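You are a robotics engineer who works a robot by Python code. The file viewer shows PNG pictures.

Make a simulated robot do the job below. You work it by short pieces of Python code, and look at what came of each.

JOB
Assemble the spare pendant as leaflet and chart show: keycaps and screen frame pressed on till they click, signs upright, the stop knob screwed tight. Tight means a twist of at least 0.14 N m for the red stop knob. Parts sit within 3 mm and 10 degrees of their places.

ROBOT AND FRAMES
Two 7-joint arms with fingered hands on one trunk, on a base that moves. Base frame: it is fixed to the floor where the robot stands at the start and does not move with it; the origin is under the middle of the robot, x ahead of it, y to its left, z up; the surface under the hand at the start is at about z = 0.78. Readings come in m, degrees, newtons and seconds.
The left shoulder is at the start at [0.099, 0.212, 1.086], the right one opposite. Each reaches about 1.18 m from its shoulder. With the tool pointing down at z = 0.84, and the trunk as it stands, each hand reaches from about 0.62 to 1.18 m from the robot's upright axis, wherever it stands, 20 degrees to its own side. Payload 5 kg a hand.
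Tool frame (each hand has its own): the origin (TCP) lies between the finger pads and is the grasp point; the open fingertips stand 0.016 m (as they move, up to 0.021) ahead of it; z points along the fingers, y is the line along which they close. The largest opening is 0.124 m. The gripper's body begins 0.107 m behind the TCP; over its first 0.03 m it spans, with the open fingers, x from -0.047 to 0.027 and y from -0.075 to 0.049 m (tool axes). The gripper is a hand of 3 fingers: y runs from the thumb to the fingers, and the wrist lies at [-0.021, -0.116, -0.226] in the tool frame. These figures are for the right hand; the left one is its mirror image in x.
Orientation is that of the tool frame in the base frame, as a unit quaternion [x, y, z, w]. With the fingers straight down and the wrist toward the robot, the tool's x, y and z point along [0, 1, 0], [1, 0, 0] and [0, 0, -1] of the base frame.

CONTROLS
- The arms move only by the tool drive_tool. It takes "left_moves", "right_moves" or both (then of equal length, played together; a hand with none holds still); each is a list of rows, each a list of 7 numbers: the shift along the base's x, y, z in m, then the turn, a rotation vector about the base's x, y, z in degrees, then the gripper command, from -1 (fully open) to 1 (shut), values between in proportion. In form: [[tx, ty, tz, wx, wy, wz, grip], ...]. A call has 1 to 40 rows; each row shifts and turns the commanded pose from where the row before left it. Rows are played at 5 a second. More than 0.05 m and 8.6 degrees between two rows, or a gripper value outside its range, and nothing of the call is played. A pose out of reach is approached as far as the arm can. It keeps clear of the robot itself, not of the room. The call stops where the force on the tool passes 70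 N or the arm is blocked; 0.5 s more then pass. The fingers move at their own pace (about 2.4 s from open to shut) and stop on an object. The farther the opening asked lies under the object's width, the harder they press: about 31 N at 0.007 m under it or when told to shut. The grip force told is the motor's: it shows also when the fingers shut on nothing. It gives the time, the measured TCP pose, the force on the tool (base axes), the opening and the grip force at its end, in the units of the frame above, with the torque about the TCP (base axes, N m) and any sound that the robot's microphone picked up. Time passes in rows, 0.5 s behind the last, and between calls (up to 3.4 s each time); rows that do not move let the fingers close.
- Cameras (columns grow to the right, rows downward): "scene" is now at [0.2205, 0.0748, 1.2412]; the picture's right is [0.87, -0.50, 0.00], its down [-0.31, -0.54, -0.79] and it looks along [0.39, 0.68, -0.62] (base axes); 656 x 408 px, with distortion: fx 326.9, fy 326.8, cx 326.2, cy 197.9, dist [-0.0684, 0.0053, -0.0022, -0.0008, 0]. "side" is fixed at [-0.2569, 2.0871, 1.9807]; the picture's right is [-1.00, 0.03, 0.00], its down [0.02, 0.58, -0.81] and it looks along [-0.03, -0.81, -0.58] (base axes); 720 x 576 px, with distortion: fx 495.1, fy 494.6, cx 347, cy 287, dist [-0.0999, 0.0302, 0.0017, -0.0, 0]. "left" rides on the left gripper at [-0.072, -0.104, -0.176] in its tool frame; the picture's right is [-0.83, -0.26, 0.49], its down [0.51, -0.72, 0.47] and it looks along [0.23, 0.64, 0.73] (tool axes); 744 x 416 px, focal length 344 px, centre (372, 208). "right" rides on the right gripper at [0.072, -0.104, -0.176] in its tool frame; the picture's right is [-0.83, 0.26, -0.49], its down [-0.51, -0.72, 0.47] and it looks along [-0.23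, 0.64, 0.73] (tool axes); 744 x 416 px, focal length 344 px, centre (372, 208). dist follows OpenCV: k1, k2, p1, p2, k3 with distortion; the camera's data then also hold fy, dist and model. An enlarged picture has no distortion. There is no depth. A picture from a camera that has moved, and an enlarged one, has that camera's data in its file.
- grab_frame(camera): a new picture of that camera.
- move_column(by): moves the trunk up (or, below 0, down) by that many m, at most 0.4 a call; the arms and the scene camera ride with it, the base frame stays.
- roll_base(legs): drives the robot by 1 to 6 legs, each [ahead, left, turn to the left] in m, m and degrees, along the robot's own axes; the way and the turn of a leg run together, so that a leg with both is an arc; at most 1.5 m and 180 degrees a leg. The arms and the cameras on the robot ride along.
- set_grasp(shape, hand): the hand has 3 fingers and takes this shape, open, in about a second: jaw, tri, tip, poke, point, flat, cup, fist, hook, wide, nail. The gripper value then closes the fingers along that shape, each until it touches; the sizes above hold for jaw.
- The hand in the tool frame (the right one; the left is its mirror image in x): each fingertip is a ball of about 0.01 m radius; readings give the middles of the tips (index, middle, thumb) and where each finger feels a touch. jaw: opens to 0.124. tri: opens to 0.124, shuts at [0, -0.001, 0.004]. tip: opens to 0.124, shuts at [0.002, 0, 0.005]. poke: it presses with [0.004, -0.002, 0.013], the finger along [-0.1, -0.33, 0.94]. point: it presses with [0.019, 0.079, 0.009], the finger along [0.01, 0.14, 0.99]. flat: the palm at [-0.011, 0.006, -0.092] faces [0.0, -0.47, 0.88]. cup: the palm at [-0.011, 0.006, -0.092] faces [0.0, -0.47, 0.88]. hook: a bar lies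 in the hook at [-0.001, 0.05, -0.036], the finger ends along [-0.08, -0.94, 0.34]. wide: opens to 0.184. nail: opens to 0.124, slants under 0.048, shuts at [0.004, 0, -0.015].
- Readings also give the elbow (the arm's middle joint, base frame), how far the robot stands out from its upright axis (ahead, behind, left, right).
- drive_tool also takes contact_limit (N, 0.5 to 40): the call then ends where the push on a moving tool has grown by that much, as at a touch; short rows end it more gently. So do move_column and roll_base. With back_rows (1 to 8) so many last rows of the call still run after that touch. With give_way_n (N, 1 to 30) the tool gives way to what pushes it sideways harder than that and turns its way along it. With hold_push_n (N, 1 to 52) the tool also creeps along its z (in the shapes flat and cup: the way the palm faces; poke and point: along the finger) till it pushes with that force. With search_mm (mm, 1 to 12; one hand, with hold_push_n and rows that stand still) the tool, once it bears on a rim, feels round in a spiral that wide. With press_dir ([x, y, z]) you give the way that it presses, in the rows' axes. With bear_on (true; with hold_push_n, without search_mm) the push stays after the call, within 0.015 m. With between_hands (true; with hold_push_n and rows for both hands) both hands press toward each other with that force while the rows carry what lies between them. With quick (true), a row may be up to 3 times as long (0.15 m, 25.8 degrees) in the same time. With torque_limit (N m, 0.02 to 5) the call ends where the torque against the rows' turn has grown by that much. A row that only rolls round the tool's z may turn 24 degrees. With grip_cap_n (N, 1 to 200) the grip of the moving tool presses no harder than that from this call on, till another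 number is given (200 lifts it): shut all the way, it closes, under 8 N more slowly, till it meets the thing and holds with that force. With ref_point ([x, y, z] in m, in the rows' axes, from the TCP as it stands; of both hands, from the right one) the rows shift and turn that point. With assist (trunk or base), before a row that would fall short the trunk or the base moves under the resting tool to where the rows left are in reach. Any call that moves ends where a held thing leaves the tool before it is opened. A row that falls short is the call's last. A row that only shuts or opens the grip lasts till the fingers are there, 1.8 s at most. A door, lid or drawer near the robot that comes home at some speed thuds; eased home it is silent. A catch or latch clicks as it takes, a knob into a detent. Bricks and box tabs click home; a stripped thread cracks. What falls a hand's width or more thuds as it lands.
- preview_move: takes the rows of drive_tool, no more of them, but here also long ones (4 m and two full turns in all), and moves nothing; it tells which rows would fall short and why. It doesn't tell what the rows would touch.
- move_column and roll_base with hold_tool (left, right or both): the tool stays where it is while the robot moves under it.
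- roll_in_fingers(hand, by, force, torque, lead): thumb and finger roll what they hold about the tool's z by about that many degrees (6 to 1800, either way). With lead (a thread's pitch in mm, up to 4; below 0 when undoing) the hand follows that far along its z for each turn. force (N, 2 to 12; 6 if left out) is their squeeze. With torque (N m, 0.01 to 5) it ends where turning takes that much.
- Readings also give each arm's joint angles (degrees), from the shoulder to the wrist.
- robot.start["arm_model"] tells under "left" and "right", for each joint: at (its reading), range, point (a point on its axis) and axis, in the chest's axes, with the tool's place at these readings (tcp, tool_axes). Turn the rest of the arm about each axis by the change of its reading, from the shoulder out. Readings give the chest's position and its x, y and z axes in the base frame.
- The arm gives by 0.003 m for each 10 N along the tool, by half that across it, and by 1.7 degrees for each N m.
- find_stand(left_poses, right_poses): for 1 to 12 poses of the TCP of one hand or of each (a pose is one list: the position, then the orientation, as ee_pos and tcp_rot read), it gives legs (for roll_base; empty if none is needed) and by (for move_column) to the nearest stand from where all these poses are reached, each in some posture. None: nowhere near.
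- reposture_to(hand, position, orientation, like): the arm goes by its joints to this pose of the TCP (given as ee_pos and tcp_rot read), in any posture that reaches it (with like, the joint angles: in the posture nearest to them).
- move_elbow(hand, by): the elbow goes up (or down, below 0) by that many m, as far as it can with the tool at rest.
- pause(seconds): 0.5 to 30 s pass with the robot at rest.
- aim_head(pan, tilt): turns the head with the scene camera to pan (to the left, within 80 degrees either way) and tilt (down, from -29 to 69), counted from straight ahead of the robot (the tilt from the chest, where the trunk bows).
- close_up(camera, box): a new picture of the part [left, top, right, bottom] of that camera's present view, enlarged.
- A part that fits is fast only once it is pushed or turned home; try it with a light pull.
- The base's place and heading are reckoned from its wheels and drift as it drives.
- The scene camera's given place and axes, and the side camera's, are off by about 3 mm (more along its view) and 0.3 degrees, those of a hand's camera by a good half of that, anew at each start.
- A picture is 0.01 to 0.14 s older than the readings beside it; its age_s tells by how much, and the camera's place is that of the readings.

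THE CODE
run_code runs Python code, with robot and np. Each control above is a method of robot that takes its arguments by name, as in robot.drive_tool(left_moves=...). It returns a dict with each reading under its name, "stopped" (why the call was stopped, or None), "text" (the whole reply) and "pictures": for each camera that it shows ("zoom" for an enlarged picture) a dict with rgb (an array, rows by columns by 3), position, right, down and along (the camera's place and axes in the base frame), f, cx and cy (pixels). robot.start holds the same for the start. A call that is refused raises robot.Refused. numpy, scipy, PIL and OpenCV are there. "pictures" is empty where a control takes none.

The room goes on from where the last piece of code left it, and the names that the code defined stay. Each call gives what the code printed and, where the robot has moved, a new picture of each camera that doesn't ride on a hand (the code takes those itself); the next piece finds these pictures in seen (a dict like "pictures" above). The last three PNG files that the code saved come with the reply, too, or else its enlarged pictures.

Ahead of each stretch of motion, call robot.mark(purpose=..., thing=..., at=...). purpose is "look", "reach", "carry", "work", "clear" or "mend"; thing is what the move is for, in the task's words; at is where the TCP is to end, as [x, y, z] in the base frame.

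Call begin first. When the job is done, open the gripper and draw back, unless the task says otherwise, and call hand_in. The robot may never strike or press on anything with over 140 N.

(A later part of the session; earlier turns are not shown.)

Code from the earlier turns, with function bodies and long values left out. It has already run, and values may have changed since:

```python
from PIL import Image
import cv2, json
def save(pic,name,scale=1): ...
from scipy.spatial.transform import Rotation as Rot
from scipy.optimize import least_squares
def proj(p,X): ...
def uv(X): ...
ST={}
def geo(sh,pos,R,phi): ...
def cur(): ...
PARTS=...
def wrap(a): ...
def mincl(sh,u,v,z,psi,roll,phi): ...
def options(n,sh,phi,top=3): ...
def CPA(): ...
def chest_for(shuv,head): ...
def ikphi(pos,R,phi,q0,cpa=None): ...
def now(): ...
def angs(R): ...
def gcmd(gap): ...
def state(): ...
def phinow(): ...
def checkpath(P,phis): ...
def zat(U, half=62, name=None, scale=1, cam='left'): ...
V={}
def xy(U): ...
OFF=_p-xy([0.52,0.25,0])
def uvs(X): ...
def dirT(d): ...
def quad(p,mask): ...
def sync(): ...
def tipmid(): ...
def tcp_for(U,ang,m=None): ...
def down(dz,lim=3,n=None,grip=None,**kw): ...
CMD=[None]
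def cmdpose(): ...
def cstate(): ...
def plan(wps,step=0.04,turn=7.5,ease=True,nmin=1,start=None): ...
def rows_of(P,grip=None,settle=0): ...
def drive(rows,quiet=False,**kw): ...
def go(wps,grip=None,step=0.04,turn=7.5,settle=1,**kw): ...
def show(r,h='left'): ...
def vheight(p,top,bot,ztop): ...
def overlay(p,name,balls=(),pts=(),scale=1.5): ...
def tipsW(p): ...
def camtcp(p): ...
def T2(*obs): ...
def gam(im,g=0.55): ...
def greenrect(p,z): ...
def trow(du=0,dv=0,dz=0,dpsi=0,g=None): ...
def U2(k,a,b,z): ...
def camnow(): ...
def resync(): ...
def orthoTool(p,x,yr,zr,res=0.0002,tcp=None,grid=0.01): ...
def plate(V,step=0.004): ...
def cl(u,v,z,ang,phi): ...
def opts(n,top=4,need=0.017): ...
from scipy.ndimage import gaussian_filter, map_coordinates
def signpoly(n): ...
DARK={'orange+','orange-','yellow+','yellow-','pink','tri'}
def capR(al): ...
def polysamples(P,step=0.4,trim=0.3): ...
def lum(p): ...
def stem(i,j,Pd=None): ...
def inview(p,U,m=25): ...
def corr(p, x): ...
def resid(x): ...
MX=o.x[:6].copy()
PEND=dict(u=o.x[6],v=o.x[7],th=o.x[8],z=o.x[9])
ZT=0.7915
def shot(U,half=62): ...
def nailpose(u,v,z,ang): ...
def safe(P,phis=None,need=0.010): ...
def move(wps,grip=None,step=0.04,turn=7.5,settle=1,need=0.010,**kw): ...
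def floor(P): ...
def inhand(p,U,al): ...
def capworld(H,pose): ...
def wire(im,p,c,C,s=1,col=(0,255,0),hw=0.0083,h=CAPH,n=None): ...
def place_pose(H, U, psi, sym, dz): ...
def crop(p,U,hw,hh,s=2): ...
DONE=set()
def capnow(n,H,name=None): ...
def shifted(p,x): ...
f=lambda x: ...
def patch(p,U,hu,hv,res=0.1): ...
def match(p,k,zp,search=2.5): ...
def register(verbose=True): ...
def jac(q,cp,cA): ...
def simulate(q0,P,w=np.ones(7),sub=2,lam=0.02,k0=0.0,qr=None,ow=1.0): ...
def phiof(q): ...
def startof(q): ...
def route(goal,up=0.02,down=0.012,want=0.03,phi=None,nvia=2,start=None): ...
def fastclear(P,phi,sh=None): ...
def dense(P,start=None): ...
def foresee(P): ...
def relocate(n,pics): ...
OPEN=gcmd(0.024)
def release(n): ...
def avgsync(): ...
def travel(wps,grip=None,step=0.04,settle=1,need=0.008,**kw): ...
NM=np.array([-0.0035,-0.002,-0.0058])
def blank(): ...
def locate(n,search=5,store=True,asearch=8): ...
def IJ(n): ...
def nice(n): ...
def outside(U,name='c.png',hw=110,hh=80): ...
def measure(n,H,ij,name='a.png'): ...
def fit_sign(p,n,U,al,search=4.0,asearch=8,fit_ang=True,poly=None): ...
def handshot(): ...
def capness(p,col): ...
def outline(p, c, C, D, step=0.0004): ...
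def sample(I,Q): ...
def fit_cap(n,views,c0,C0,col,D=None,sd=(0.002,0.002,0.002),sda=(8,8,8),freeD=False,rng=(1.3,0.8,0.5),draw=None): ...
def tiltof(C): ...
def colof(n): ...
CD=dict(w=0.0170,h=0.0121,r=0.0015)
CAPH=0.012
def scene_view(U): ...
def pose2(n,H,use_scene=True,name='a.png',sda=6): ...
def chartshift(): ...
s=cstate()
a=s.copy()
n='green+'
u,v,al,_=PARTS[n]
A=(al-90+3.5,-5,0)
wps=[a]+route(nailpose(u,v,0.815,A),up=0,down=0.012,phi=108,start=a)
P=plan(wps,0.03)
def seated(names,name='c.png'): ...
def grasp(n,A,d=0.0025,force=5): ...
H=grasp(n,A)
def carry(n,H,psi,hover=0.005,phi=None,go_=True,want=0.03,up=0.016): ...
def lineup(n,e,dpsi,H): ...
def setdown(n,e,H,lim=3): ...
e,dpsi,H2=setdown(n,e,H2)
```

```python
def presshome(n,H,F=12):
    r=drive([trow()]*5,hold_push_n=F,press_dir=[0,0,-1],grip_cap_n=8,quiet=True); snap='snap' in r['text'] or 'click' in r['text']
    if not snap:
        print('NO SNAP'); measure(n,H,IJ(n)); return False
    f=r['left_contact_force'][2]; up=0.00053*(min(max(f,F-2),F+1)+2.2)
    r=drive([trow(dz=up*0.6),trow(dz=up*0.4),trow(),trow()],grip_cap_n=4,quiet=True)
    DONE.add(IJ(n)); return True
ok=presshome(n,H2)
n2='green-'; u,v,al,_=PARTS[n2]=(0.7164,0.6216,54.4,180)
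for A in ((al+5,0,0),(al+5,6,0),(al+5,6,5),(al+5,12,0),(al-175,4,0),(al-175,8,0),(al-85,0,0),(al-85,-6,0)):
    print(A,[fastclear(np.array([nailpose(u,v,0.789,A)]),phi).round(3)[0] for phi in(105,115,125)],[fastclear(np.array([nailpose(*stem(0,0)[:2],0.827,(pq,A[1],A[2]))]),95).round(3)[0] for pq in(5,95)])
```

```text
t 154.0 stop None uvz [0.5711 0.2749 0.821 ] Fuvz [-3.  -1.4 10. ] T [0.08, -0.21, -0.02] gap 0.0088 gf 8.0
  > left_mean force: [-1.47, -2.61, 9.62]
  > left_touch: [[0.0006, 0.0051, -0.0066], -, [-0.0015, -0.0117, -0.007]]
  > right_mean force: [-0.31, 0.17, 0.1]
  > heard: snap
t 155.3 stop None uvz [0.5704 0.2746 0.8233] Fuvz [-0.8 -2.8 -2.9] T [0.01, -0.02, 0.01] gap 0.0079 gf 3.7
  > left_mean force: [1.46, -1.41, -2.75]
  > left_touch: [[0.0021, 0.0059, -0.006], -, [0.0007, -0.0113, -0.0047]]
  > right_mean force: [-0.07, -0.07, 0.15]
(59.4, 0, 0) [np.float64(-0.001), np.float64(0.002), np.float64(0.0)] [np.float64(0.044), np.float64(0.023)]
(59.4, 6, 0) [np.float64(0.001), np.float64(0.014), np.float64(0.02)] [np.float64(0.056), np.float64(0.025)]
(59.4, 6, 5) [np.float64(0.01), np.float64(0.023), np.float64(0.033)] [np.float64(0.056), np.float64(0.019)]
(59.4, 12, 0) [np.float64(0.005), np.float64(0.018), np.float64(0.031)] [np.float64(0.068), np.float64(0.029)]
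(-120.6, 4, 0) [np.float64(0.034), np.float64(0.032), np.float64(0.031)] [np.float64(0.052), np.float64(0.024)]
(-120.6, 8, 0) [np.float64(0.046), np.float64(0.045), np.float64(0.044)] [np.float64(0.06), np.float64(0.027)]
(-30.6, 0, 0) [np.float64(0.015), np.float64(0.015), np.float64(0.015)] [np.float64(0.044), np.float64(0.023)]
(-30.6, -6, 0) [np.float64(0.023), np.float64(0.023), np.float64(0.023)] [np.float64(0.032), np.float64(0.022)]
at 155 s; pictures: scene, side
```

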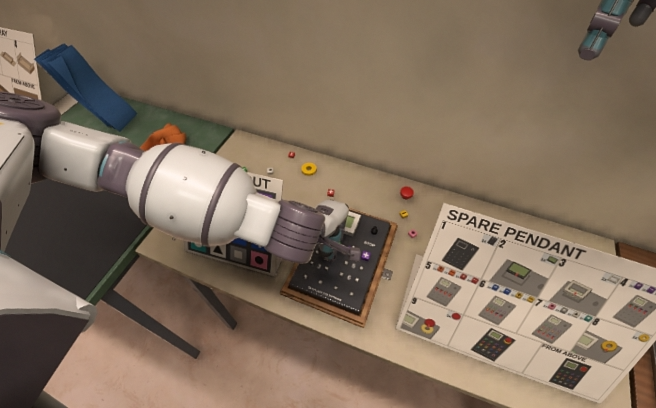

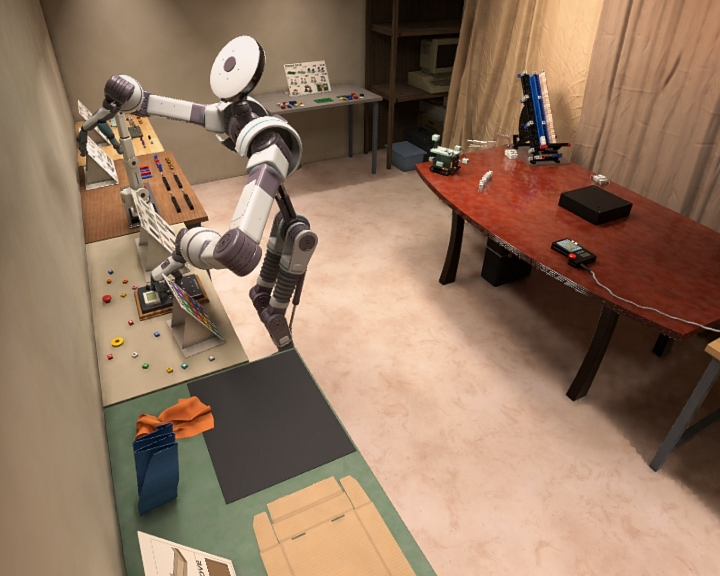

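```python
def quietshow(r,h='left'):
    ST.update({k:v for k,v in r.items() if k not in('pictures','text')})
    F=np.array(r.get(h+'_mean force',r[h+'_contact_force'])); ex=[l for l in r['text'].split('\n') if l.startswith(('heard','the left','the right'))]
    print('t',r['time_s'],(r['stopped'] or '')[:60],np.round(uvs(r[h+'_ee_pos']),4),'F',np.round(uvs(F+OFF),1),'gap',r[h+'_finger_gap'],'gf',r[h+'_finger_force'],*ex)
show=quietshow
def reach(n,A,z=0.806,phi=None,want=0.03,dry=False,up=0.016,nvia=2,need=0.010):
    u,v,al,_=PARTS[n]; wps=route(nailpose(u,v,z,A),up=up,down=0.02,phi=phi,want=want,nvia=nvia); print(np.round(wps,3)[1:-2].tolist())
    if dry: foresee(plan(wps,0.04)); return wps
    robot.mark(purpose='reach',thing=nice(n),at=[float(x) for x in xy([u,v,0.785])])
    return travel(wps,OPEN,settle=2,need=need)
import re
def grasp(n,A,d=0.0025,force=5):
    u,v,al,sym=PARTS[n]; A=list(A)
    o,p=locate(n,4,False,asearch=6); t,R=p['raw']; s=avgsync(); off=uvs(CMD[0][0])-uvs(t)
    if o[3]>0.4: cap=xy([o[0],o[1],ZT]); ry=cap-p['position']; cap=uvs(p['position']+ry*(ZT-off[2]-p['position'][2])/ry[2]); u,v=cap[0]+off[0],cap[1]+off[1]; al=o[2]
    A[0]+=(al+5-A[0]+45)%90-45
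    w=np.array(nailpose(u,v,ZT-d-0.0004,A)); w1=w.copy(); w1[2]+=0.010
    P=plan([w1,w] if s[2]>w1[2]+0.012 else [w],step=0.012); c=fastclear(P,phinow()).min(); assert c>0.006,c
    r=drive(rows_of(P,None,2),quiet=True); zs=[]; PARTS[n]=(u,v,al,sym)
    for it in range(2):
        o,p=locate(n,3,False,asearch=4); t,R=p['raw']; zs+=[uvs(t)[2],state()[2]]; dz=np.mean(zs)-uvs(t)[2]
        cap=xy([o[0],o[1],ZT]); ry=cap-p['position']; cap=p['position']+ry*(ZT-dz-p['position'][2])/ry[2]
        e=uvs(cap)-uvs(t+R@NM)-[0,0,d]; ex=(R.T@dirT(e)); print('  off mm',np.round(e*1000,1),'tool',np.round(ex*1000,1))
        if it or (abs(ex[0])<0.0018 and abs(ex[1])<0.003 and -0.0011<e[2]<0.0015): break
        r=drive([trow(*(e*0.85)),trow()],quiet=True); zs=[z+e[2]*0.85 for z in zs]
    r=drive([trow(g=1.0)],grip_cap_n=force,quiet=True)
    h0=handshot(); t,R=h0['raw']; zs+=[uvs(t)[2],state()[2]]; zc=ZT-(np.mean(zs)-uvs(t)[2])
    U0=uvs(t+R@(p['raw'][1].T@(cap-p['raw'][0])*[1,0,1]+[0,-0.0035,0])); U0[2]=zc
    o=fit_sign(h0,n,U0,o[2],search=2.5,fit_ang=n not in('pink','teal')); H=inhand(h0,[o[0],o[1],zc],o[2])
    print('  held',np.round(H[0]*1000,1),'angle',o[2].round(1),'score',o[3:5].round(2),'z samples',np.round(np.array(zs)*1000,1))
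    Image.fromarray(np.hstack([gam(p['rgb'][:,180:560],0.7),wire(gam(h0['rgb'],0.7),h0,t+R@H[0],R@H[1],n=n,h=CAPH)[:,180:560]])).save('b.png')
    assert 0.005<r['left_finger_gap']<0.014
    avgsync(); return H
release(nice(n)); n='green-'; A=(-120.6,3,0)
wps=reach(n,A,phi=100,dry=True,nvia=3)
```

```text
[[0.649, 0.326, 0.89, -29.109, -2.808, 0.16], [0.672, 0.441, 0.859, -62.31, -2.667, 0.107], [0.688, 0.532, 0.842, -90.729, 0.395, 0.053]]
rows 20 phi now 94 sim [ 94  97 100 105 111 110 109 109 109 111] clear mm [68 63 48 36 31 29 29 33 41 40 32 29 31 39 44 85 65 46 30 30] min 28 q end [  88   53 -105   57  131  -79 -131]
at 156 s; pictures: scene, side
```

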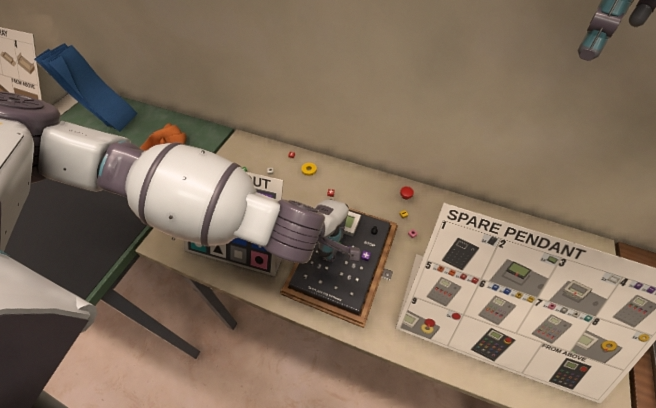

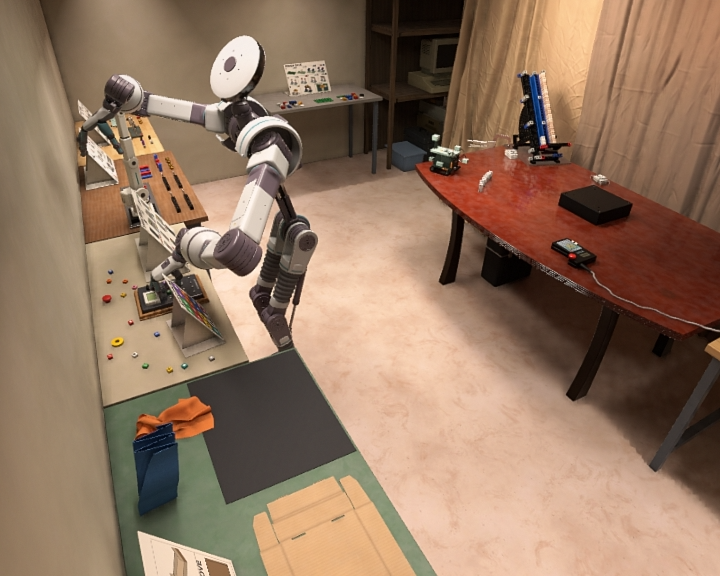

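```python
u,v,al,_=PARTS[n]; robot.mark(purpose='reach',thing=nice(n),at=[float(x) for x in xy([u,v,0.785])])
r=travel(wps,OPEN,settle=2)
seated(['purple+','purple-','green+'],None)
for nn in('tri','red-','blue-'):
    if inview(corr(robot.grab_frame(camera='left')['pictures']['left'],MX),[*PARTS[nn][:2],ZT],15): V['z_'+nn]=locate(nn,store=False)[1]
H=grasp(n,A)
```

```text
rows 20 phi now 94 sim [ 94  97 100 105 111 110 109 109 109 111] clear mm [68 63 48 36 31 29 29 33 41 40 32 29 31 39 44 85 65 46 30 30] min 28 q end [  88   53 -105   57  131  -79 -131]
t 161.0  [0.7191 0.6179 0.7985] F [ 0.1  0.2 -0.3] gap 0.0251 gf 0.1
   angs [-120.8    3.1   -0. ] err [ 0.5 -0.  -1.9] q [86, 53, -102, 57, 129, -80, -130] phi 110 [0.08, 0.496, 0.027]
  seated purple+ [ 0.56 -0.15] deg 2.4 score 0.94
  seated purple- [-0.5  -0.31] deg -1.3 score 0.94
  seated green+ [0.55 0.04] deg 2.3 score 0.92
tri [744.7 542.5 105.9] score [0.03 0.81]
red- [825.  520.2  97.1] score [1. 1.]
blue- [653.4 469.9 105.1] score [0.17 0.16]
green- [716.8 622.2  54.3] score [0.7  0.65]
t 162.2  [0.7185 0.6198 0.7831] F [ 0.1 -0.1 -0.1] gap 0.0251 gf 0.0
green- [717.  622.7  54.5] score [0.99 1.  ]
  off mm [ 0.3 -0.5  0.7] tool [ 0.5  0.3 -0.6]
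t 163.9  [0.7197 0.6206 0.7839] F [-0.1 -0.   0.1] gap 0.0087 gf 5.3
  held [-2.9 -2.7 -8.5] angle 46.6 score [0.46 0.49] z samples [782.4 783.1 783.3 783.9]
at 164 s; pictures: scene, side, b.png
```

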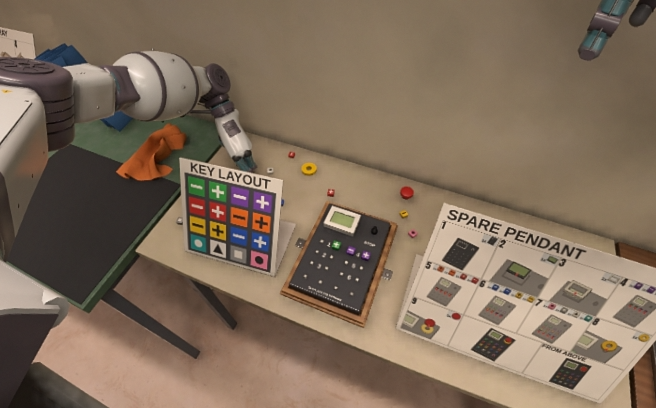

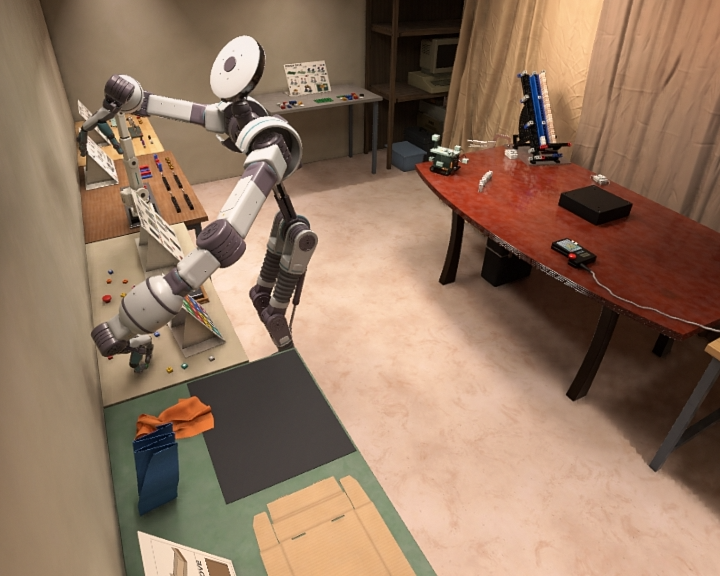

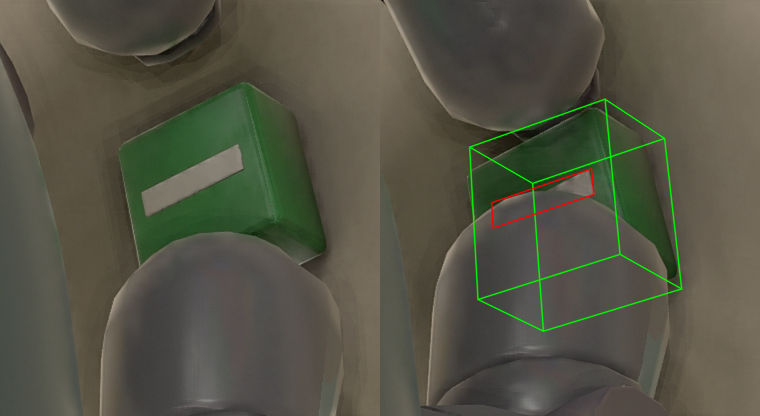

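```python
def heldfit(n,H,name='a.png',sda=(0.01,0.01,5),rng=(1.5,0.9,0.5)):
    h=handshot(); t,R=h['raw']
    c,C,_,cnt=fit_cap(n,[h],t+R@H[0],R@H[1],colof(n),sd=(.002,.002,1e-5),sda=sda,draw=name,rng=rng)
    return (R.T@(c-t),R.T@C),h,cnt
t,R=camnow(); Hs=(np.array([-0.0029,-0.004,-0.0085]),R.T@capR(54.5))
H1,h,cnt=heldfit(n,Hs); print(H1[0],tiltof(R@H1[1]),cnt)
H1b,h,cnt=heldfit(n,H1,'b.png',sda=(5,5,5)); print(H1b[0],tiltof(R@H1b[1]),cnt)
Image.fromarray(np.hstack([np.array(Image.open('a.png')),np.array(Image.open('b.png')),np.repeat((np.clip(capness(h,colof(n)),0,0.75)[30:390,190:550]*340).astype(np.uint8)[...,None],3,2)])).save('a.png'); import os; os.remove('b.png')
```

```text
[-0.0026 -0.0039 -0.0085] [ 0.  -0.  55.7] [52, 18]
[-0.0024 -0.0034 -0.0085] [-6.4 -1.7 58.3] [68, 20]
at 164 s; pictures: a.png
```

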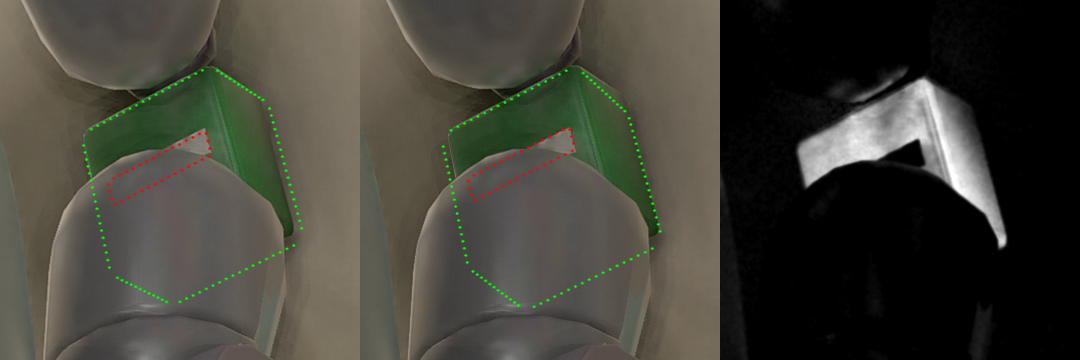

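```python
def rgbs(p):
    if 'G' not in p: p['G']=np.log(gaussian_filter(p['rgb'].astype(float),(0.8,0.8,0))+15)
    return p['G']
def fit_cap(n,views,c0,C0,col,D=None,sd=(0.002,0.002,0.002),sda=(8,8,8),freeD=False,rng=(1.3,0.8,0.5),draw=None):
    D=dict(D or CD); x=np.zeros(9); sp,sn=polysamples(signpoly(n),0.3); sp=np.c_[sp/1000,np.zeros(len(sp))]; sn=np.c_[sn,np.zeros(len(sn))]; pol=1 if n in DARK else -1
    def pose_(x): return c0+x[:3],Rot.from_rotvec(x[3:6]).as_matrix()@C0,dict(w=D['w']+x[6],h=D['h']+x[7],r=D['r']+x[8])
    for rg in rng:
        c,C,Dx=pose_(x); M=[]
        for p in views:
            s_=p['f']/((c-p['position'])@p['along']); mm=s_/1000; ts=np.linspace(-rg,rg,41)*mm; hh=max(0.8,0.1*mm); G=rgbs(p)
            S,N=outline(p,c,C,Dx); Q=proj(p,c+S@C.T)+N*Dx['r']*s_; Qs=Q[:,None]+N[:,None]*ts[None,:,None]; Nn=N[:,None]
            g=np.sqrt(sum((sample(G[...,i],Qs-Nn*hh)-sample(G[...,i],Qs+Nn*hh))**2 for i in range(3)))
            if col is not None: I=capness(p,col); g=g*(sample(I,Qs-Nn*1.0*mm)>0.18)*(sample(I,Qs+Nn*0.3*mm)<0.12)
            g=g*np.exp(-0.5*(ts/(rg*mm))**2); k=g.argmax(1); E=Q+N*ts[k][:,None]; ok=(g.max(1)>0.07)&(k>0)&(k<40)
            if 'occ' in p: ok&=sample(p['occ'].astype(float),E)<0.01
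            M.append((p,'o',np.c_[np.sign(S[:,:2])*np.minimum(1,np.abs(S[:,:2])/(Dx['w']/2-Dx['r'])),(-S[:,2]-Dx['r'])/(Dx['h']-2*Dx['r'])][ok],N[ok],E[ok],s_))
            Q=proj(p,c+sp@C.T); T_=proj(p,c+(sp+np.c_[-sn[:,1],sn[:,0],sn[:,2]]*1e-4)@C.T)-Q; N=np.c_[T_[:,1],-T_[:,0]]; N/=np.linalg.norm(N,axis=1,keepdims=True); N*=np.sign((N*(proj(p,c+(sp+sn*1e-4)@C.T)-Q)).sum(1))[:,None]
            Qs=Q[:,None]+N[:,None]*ts[None,:,None]; I=G@[0.3,0.4,0.3]; g=pol*(sample(I,Qs+N[:,None]*hh)-sample(I,Qs-N[:,None]*hh)); k=g.argmax(1); E=Q+N*ts[k][:,None]; ok=(g.max(1)>0.1)&(k>0)&(k<40)
            if col is not None: ok&=sample(capness(p,col),E+N*0.5*mm)>0.3
            elif 'occ' in p: ok&=sample(p['occ'].astype(float),E)<0.01
            M.append((p,'s',sp[ok],N[ok],E[ok],s_))
        def f(x):
            c,C,Dx=pose_(x); out=[]
            for p,kind,S,N,E,s_ in M:
                if not len(S): continue
                if kind=='o': a=Dx['w']/2-Dx['r']; X=np.c_[S[:,:2]*a,-Dx['r']-S[:,2]*(Dx['h']-2*Dx['r'])]; e=((E-proj(p,c+X@C.T))*N).sum(1)/s_-Dx['r']
                else: e=((E-proj(p,c+S@C.T))*N).sum(1)/s_
                sg=max(0.00012 if kind=='o' else 0.00008,0.5/s_); out.append(np.sign(e)*np.sqrt(np.log1p((e/sg)**2))*0.5)
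            return np.r_[np.concatenate(out),x[:3]/np.array(sd),x[3:6]/np.radians(sda),x[6:]/(0.001 if freeD else 1e-6)]
        o=least_squares(f,x,x_scale=[1e-3]*3+[0.1]*3+[1e-3]*3,max_nfev=25); x=o.x
    c,C,Dx=pose_(x)
    if draw:
        ims=[]
        for p in views:
            q=proj(p,c-C[:,2]*0.004); s_=p['f']/((c-p['position'])@p['along']); k=360/(0.034*s_); Mx=np.array([[k,0,180-k*(q[0]-.5)],[0,k,180-k*(q[1]-.5)]]); im=gam(cv2.warpAffine(p['rgb'],Mx,(360,360),flags=cv2.INTER_CUBIC),0.65)
            S,N=outline(p,c,C,Dx,0.001)
            for Q,cl_ in ((proj(p,c+S@C.T)+N*Dx['r']*s_,(0,255,255)),(proj(p,c+sp[::3]@C.T),(255,0,0))):
                for a in (Q-q)*k+180: cv2.circle(im,(int(a[0]*16),int(a[1]*16)),10,cl_,-1,cv2.LINE_AA,4)
            ims.append(im)
        Image.fromarray(np.hstack(ims)).save(draw)
    return c,C,Dx,[len(m[2]) for m in M]
for nn,p in(('yellow-',corr(V['yz'],MX)),('purple+',corr(V['oz'],MX)),('orange+',corr(V['oz'],MX)),('red-',V['z_red-'])):
    u,v,al,_=PARTS[nn]; o=fit_sign(p,nn,[u,v,ZT],al); c,C,Dx,cnt=fit_cap(nn,[p],xy([o[0],o[1],ZT]),capR(o[2]),colof(nn),sd=(.002,.002,1e-5),sda=(.01,.01,5),freeD=True); print(nn,np.round(np.array(list(Dx.values()))*1000,2),cnt,end=' ')
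    c,C,Dx,cnt=fit_cap(nn,[p],xy([o[0],o[1],ZT]),capR(o[2]),colof(nn),sd=(.002,.002,1e-5),sda=(5,5,5)); print(tiltof(C),o[2].round(1))
H1,h,cnt=heldfit(n,Hs); print(H1[0],tiltof(R@H1[1]),cnt)
H1b,h,cnt=heldfit(n,H1,'b.png',sda=(5,5,5)); print(H1b[0],tiltof(R@H1b[1]),cnt)
Image.fromarray(np.hstack([np.array(Image.open('a.png')),np.array(Image.open('b.png'))])).save('a.png'); os.remove('b.png')
```

```text
yellow- [17.  12.1  1.5] [0, 94] [ 1.6  0.4 46.7] 46.4
purple+ [17.36 12.67  1.84] [186, 143] [ 0.7  0.2 38.4] 38.5
orange+ [17.  12.1  1.5] [0, 144] [ -0.2   0.1 -17. ] -17.1
red- [17.51 12.81  1.45] [39, 94] [-0.8  4.4 97.6] 97.1
[-0.0026 -0.0036 -0.0085] [-0.  -0.  55.7] [79, 28]
[-0.0025 -0.0033 -0.0085] [-4.4  0.4 56.4] [93, 31]
at 164 s; pictures: a.png
```

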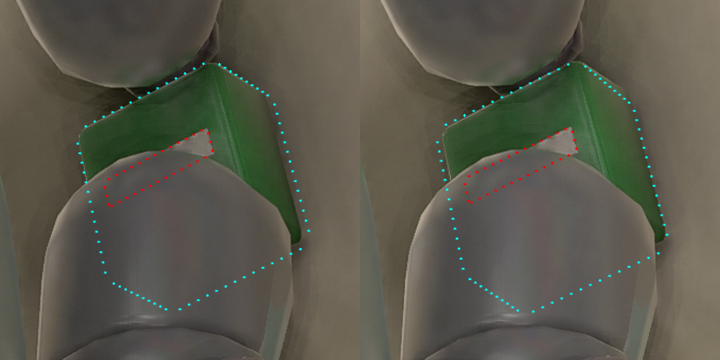

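```python
_capness0=capness
def capness(p,col):
    key='K%s'%(tuple(np.round(col,2)),)
    if key not in p:
        I=_capness0(p,col); bg=max(0,float(np.percentile(I,65))); bg=min(bg,0.4); p[key]=np.clip((I-bg)/(0.75-bg)*0.75,-0.3,0.75)
    return p[key]
def capnow(n,H,name=None):
    H2,h,cnt=heldfit(n,H,name,rng=(1.1,0.7,0.45)); U,al,tilt=capworld(H2,h['raw'])
    print('cap',np.round([U[0]*1000,U[1]*1000,U[2]*1000,al],1),'crept',np.round((H2[0]-H[0])*1000,1),cnt,end=' ')
    return U,al,H2,h
def measure(n,H,ij,name='a.png'):
    d,k=register(False); U,al,H2,h=capnow(n,H,name)
    e=stem(*ij)+d-U; dpsi=(PEND['th']-al+45)%90-45; print('marks',k,'| to stem mm',np.round(e*1000,2),'turn',round(dpsi,1))
    return e,dpsi,H2
H=H1
e,dpsi,H2=carry(n,H,0,phi=100)
e,dpsi,H2=lineup(n,e,dpsi,H2)
e,dpsi,H2=setdown(n,e,H2)
```

```text
[[0.681, 0.516, 0.851, -83.25, 1.738, -0.073], [0.666, 0.356, 0.898, -36.545, 3.644, -0.073]] [ 0.5715  0.3103  0.8308  3.8679  2.9647 -0.0727]
rows 20 phi now 110 sim [109 108 107 107 107 107 103 100  97  95] clear mm [30 47 68 84 54 34 28 34 44 50 40 32 30 29 28 30 40 49 50 50] min 28 q end [  78   57 -104  130   15  -76   94]
t 168.4  [0.5721 0.3074 0.8307] F [ 0.4 -0.1  0.2] gap 0.0087 gf 4.8
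   angs [3.6 2.9 0. ] err [ 0.6 -2.9 -0.1] q [76, 57, -102, 130, 15, -75, 92] phi 94 [0.053, 0.144, 0.221]
cap [568.7 306.  838.4 179. ] crept [ 0.5 -0.7  0. ] [82, 10] marks 14 | to stem mm [ -1.76   2.58 -16.33] turn 1.2
t 169.1  [0.5714 0.3105 0.8296] F [0.4 0.3 0.2] gap 0.0087 gf 5.1
cap [ 567.9  310.2  836.8 -179.8] crept [ 0. -0.  0.] [80, 10] marks 13 | to stem mm [ -0.15  -1.02 -14.28] turn -0.0
t 170.9 stopped in row 6 (left hand): the force on the tool changed  [0.5721 0.3114 0.8271] F [-0.5 -0.9  0.4] gap 0.0087 gf 5.0
cap [ 568.8  309.6  835.4 -177.1] crept [-0.2  0.9 -0. ] [77, 22] marks 13 | to stem mm [ -0.51  -1.71 -11.87] turn -2.7
at 171 s; pictures: scene, side, a.png
```

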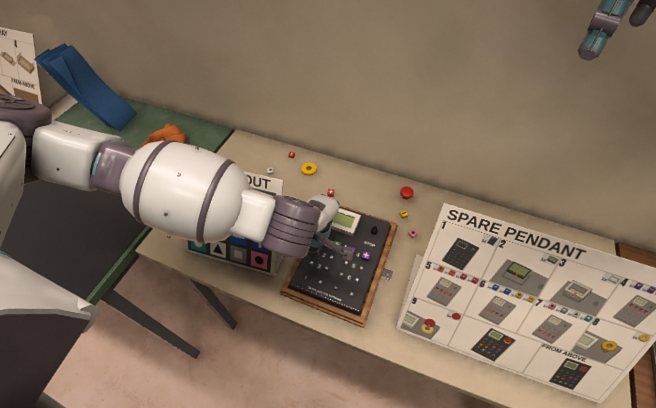

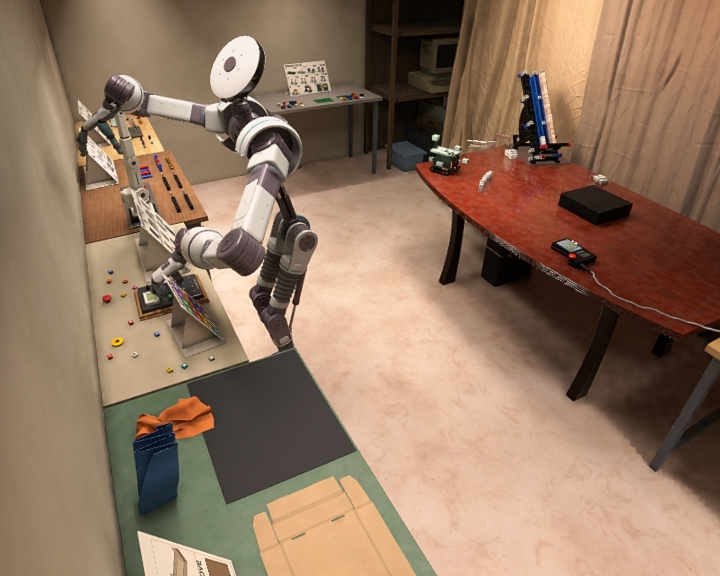

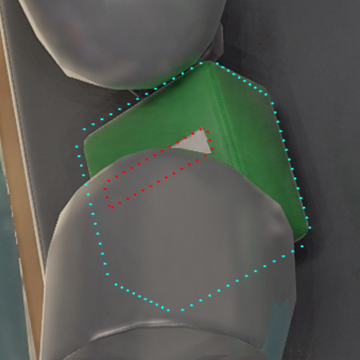

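```python
Ht,h,cnt=heldfit(n,H2,None,sda=(5,5,5)); t,R=h['raw']; print(tiltof(R@Ht[1]),Ht[0]-H2[0])
def slidein(n,e,H,gain=1.15,F=2.0):
    r=drive([trow(e[0]*gain/4,e[1]*gain/4)]*4+[trow()]*2,hold_push_n=F,press_dir=[0,0,-1],quiet=True)
    return measure(n,H,IJ(n))
e,dpsi,H3=slidein(n,e,H2)
```

```text
[   2.8    1.9 -175.9] [ 0.0002 -0.0001  0.    ]
t 172.2  [0.5713 0.308  0.8251] F [-0.6  0.   0.9] gap 0.0081 gf 4.7
cap [ 567.3  307.7  832.6 -177.4] crept [-0.5 -0.4 -0. ] [73, 16] marks 13 | to stem mm [  0.31   1.28 -11.02] turn -2.4
at 172 s; pictures: scene, side, a.png
```

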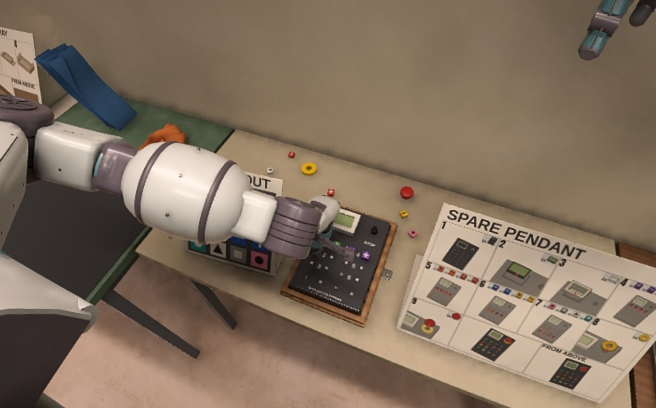

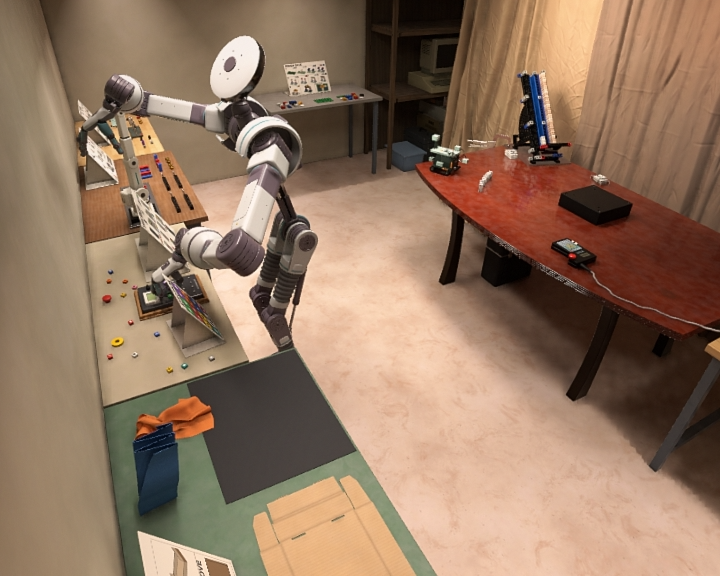

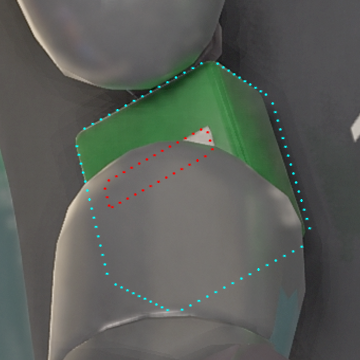

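```python
e,dpsi,H3=slidein(n,e,H3,gain=0.7,F=4)
```

```text
t 173.6  [0.5706 0.3102 0.8224] F [-0.8 -0.1  3. ] gap 0.0081 gf 4.9
cap [ 566.8  307.2  830.5 -176.9] crept [-0.2 -0.1 -0. ] [73, 17] marks 13 | to stem mm [ 0.7   0.64 -8.06] turn -2.9
at 174 s; pictures: scene, side, a.png
```

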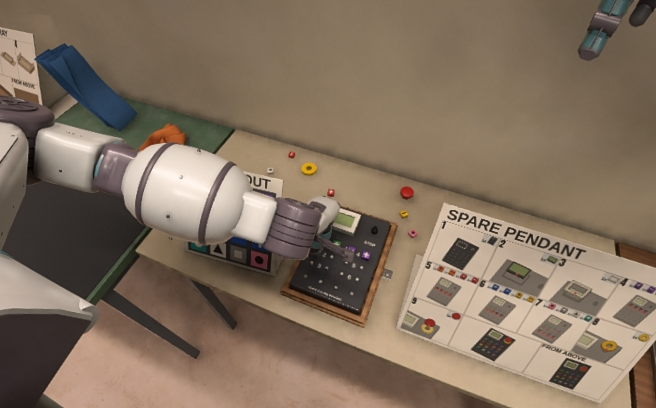

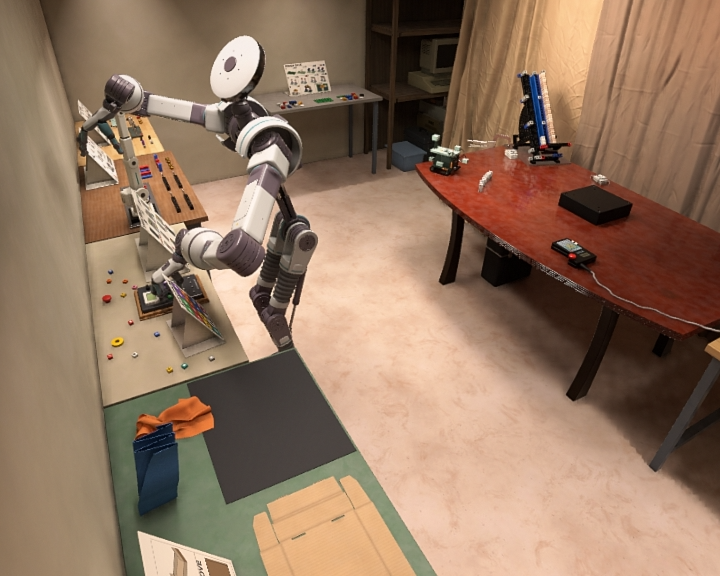

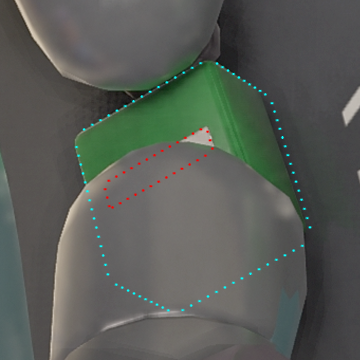

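```python
ok=presshome(n,H3)
def table(n,As,pq,phis=(105,115,125)):
    u,v,al,_=PARTS[n]
    for A in As: print(n,np.round(A).tolist(),[int(1000*fastclear(np.array([nailpose(u,v,0.789,A)]),phi)[0]) for phi in phis],'place',{q:[int(1000*fastclear(np.array([nailpose(*stem(*IJ(n))[:2],0.827,(q,A[1],A[2]))]),phi)[0]) for phi in(90,105)] for q in pq})
table('orange+',[(-102,ro,0) for ro in(8,11,14,17)],(-85,5))
table('orange-',[(-32.5,ro,p) for ro,p in((-4,5),(-8,0),(-12,0),(-16,0))]+[(-122.5,ro,p) for ro,p in((4,0),(8,0),(8,-5),(12,-5))],(-85,5))
table('red+',[(-72.7,ro,p) for ro,p in((0,0),(0,-5),(-4,-5))],(5,))
PARTS['red-']=(0.825,0.5202,97.1,180)
table('red-',[(-77.9,ro,p) for ro,p in((12,-5),(16,-5),(20,-5),(24,-5),(16,0),(20,0))],(5,))
```

```text
t 174.8  [0.5707 0.3101 0.8219] F [-2.2  1.  10.9] gap 0.0085 gf 8.5
NO SNAP
cap [ 567.3  307.5  829.5 -177. ] crept [0.1 0.2 0. ] [81, 21] marks 12 | to stem mm [ 0.59  0.56 -7.81] turn -2.8
orange+ [-102, 8, 0] [6, 8, 11] place {-85: [43, 43], 5: [71, 71]}
orange+ [-102, 11, 0] [16, 19, 23] place {-85: [44, 44], 5: [65, 65]}
orange+ [-102, 14, 0] [26, 29, 34] place {-85: [43, 43], 5: [59, 59]}
orange+ [-102, 17, 0] [37, 40, 45] place {-85: [42, 42], 5: [53, 53]}
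orange- [-32.0, -4.0, 5.0] [14, 14, 14] place {-85: [21, 21], 5: [114, 114]}
orange- [-32.0, -8.0, 0.0] [11, 11, 11] place {-85: [-2, -3], 5: [97, 97]}
orange- [-32.0, -12.0, 0.0] [16, 16, 16] place {-85: [0, -1], 5: [89, 89]}
orange- [-32.0, -16.0, 0.0] [22, 22, 22] place {-85: [2, 3], 5: [82, 82]}
orange- [-122.0, 4.0, 0.0] [21, 23, 25] place {-85: [10, 11], 5: [111, 111]}
orange- [-122.0, 8.0, 0.0] [34, 36, 39] place {-85: [20, 22], 5: [105, 105]}
orange- [-122.0, 8.0, -5.0] [26, 28, 31] place {-85: [3, 4], 5: [110, 110]}
orange- [-122.0, 12.0, -5.0] [38, 39, 39] place {-85: [14, 15], 5: [106, 106]}
red+ [-73.0, 0.0, 0.0] [21, 39, 41] place {5: [78, 78]}
red+ [-73.0, 0.0, -5.0] [10, 28, 41] place {5: [79, 79]}
red+ [-73.0, -4.0, -5.0] [13, 30, 47] place {5: [71, 71]}
red- [-78.0, 12.0, -5.0] [7, 7, 7] place {5: [61, 61]}
red- [-78.0, 16.0, -5.0] [10, 10, 10] place {5: [63, 63]}
red- [-78.0, 20.0, -5.0] [13, 13, 13] place {5: [66, 66]}
red- [-78.0, 24.0, -5.0] [10, 16, 16] place {5: [68, 68]}
red- [-78.0, 16.0, 0.0] [8, 8, 8] place {5: [64, 64]}
red- [-78.0, 20.0, 0.0] [11, 11, 11] place {5: [66, 66]}
at 175 s; pictures: scene, side, a.png
```

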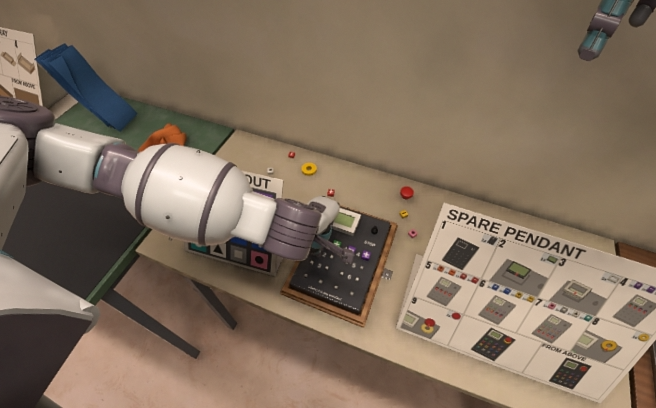

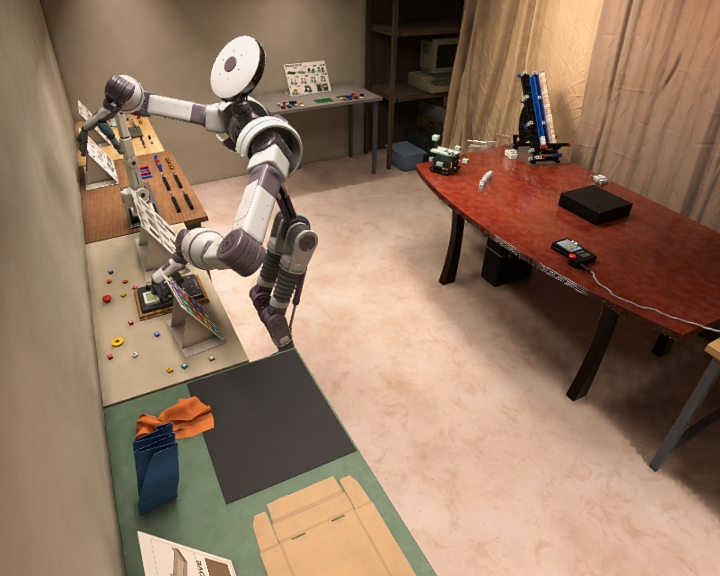

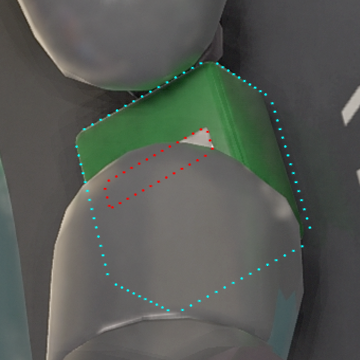

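```python
import inspect
s=scene_view([0.56,0.29,0.825]); save(s,'a.png')
e,dpsi,H4=measure(n,H3,IJ(n))
```

```text
cap [ 567.3  307.5  829.5 -177.2] crept [0.1 0.2 0. ] [80, 18] marks 12 | to stem mm [ 0.59  0.53 -7.81] turn -2.5
at 175 s; pictures: a.png
```

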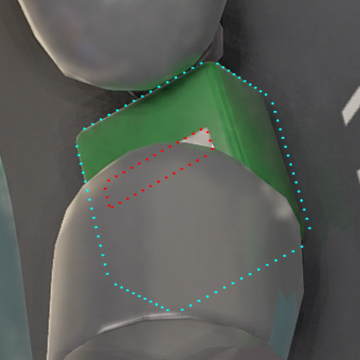

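```python
robot.mark(purpose='work',thing=nice(n),at=[float(x) for x in xy(state()[:3]+[0,0,-0.001])])
ok=presshome(n,H4,F=20); print(ok, ST['left_touch'], ST['left_fingertips'])
```

```text
t 176.0  [0.572  0.3098 0.821 ] F [-3.8  1.5 16.9] gap 0.0085 gf 7.5 heard: snap
t 177.4  [0.5724 0.3088 0.8249] F [-0.  -0.8  0. ] gap 0.0077 gf 4.8 heard: pop
True [[0.0003, 0.0063, -0.0062], None, [-0.0008, -0.0111, -0.0056]] [[-0.0055, 0.0132, -0.0141], [0.0124, -0.0029, -0.0681], [-0.0036, -0.0174, -0.0164]]
at 177 s; pictures: scene, side
```

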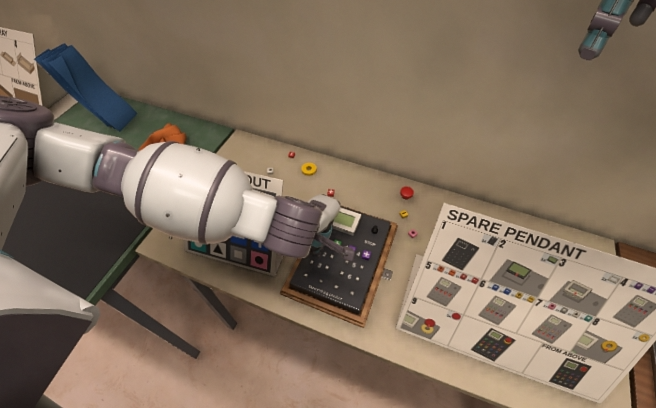

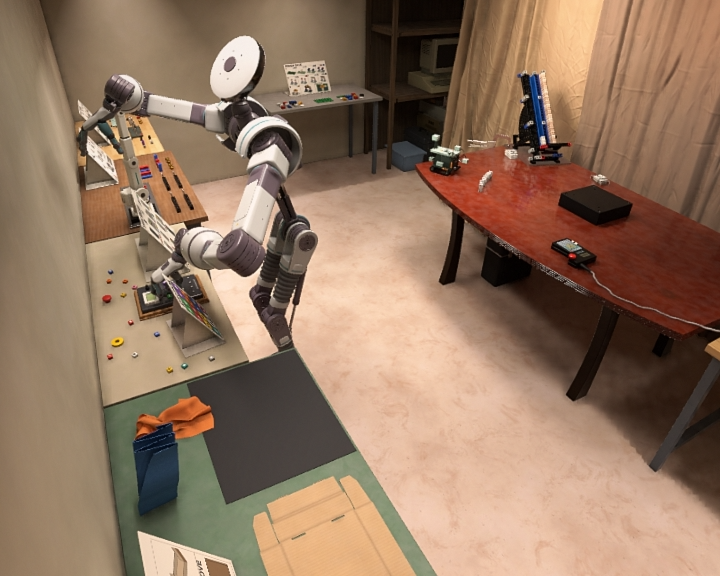

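```python
DONE.discard((0,0))
e,dpsi,H5=measure(n,H4,IJ(n)); print(np.round(H4[0]*1000,1),np.round(H5[0]*1000,1)); print(np.round(state(),4), ST['left_contact_force'], ST.get('left_mean force'))
h=handshot(); Image.fromarray(gam(h['rgb'],0.7)).save('b.png')
```

```text
cap [ 568.9  307.5  834.1 -177.5] crept [ 0.3 -0.   0. ] [73, 19] marks 13 | to stem mm [  0.6    0.43 -10.92] turn -2.3
[-2.8 -3.7 -8.5] [-2.5 -3.7 -8.5]
[ 0.5724  0.3088  0.8249  4.9648  2.731  -0.1124] [0.6, -0.8, -0.2] [0.29, -0.73, 0.01]
at 177 s; pictures: a.png, b.png
```

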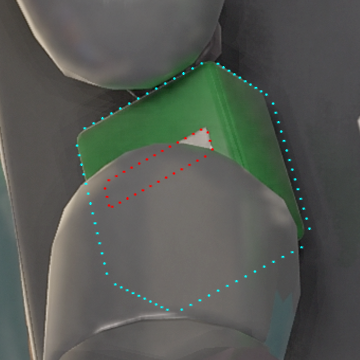

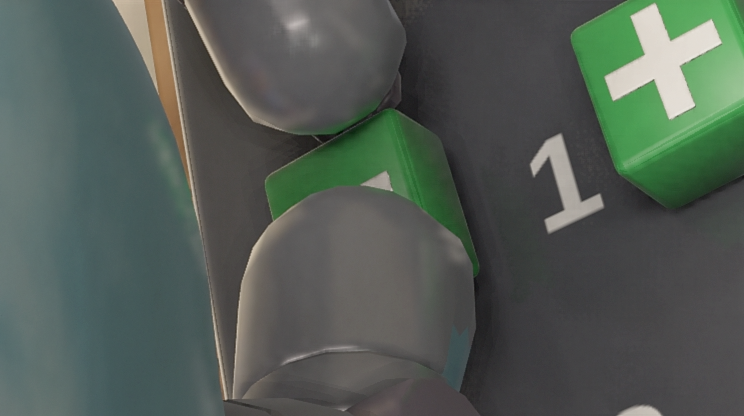

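```python
robot.mark(purpose='mend',thing=nice(n),at=[float(x) for x in xy(state()[:3]+[0,0,-0.003])])
avgsync()
drive([trow(dz=0.0022),trow(e[0]*0.7,e[1]*0.7,0.0013,dpsi),trow(),trow()],quiet=True,grip_cap_n=5)
e,dpsi,H5=measure(n,H5,IJ(n))
```

```text
t 178.3  [0.5723 0.3095 0.8288] F [ 0.2 -0.4  0. ] gap 0.0077 gf 5.3
cap [ 567.8  307.4  836.4 -179.2] crept [-0. -0. -0.] [74, 22] marks 13 | to stem mm [  1.23   0.33 -14.02] turn -0.6
at 178 s; pictures: scene, side, a.png
```

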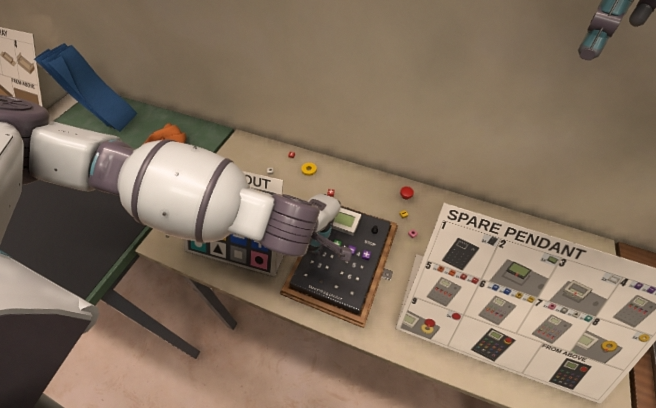

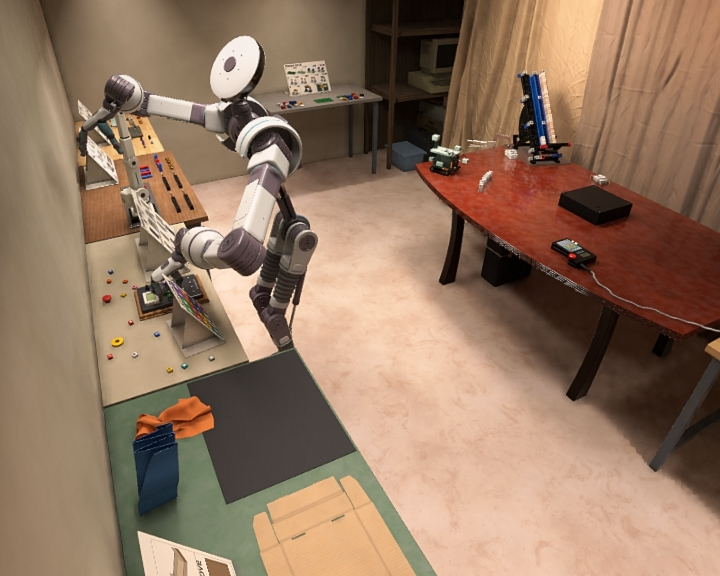

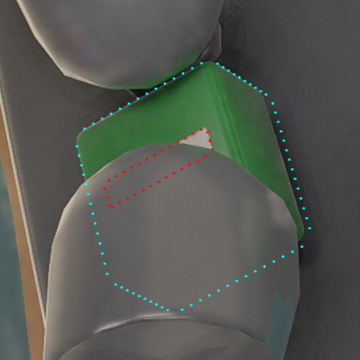

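```python
e2=e-np.array([0.0003,0.0003,0]); e,dpsi,H5=setdown(n,e2,H5)
```

```text
t 180.6 stopped in row 9 (left hand): the force on the tool changed  [0.572  0.3096 0.8235] F [ 0.5 -0.6 -0.1] gap 0.0083 gf 4.7
cap [ 568.5  307.1  829.7 -179.4] crept [0.  0.1 0. ] [83, 21] marks 13 | to stem mm [ 0.67  0.31 -8.21] turn -0.4
at 181 s; pictures: scene, side, a.png
```

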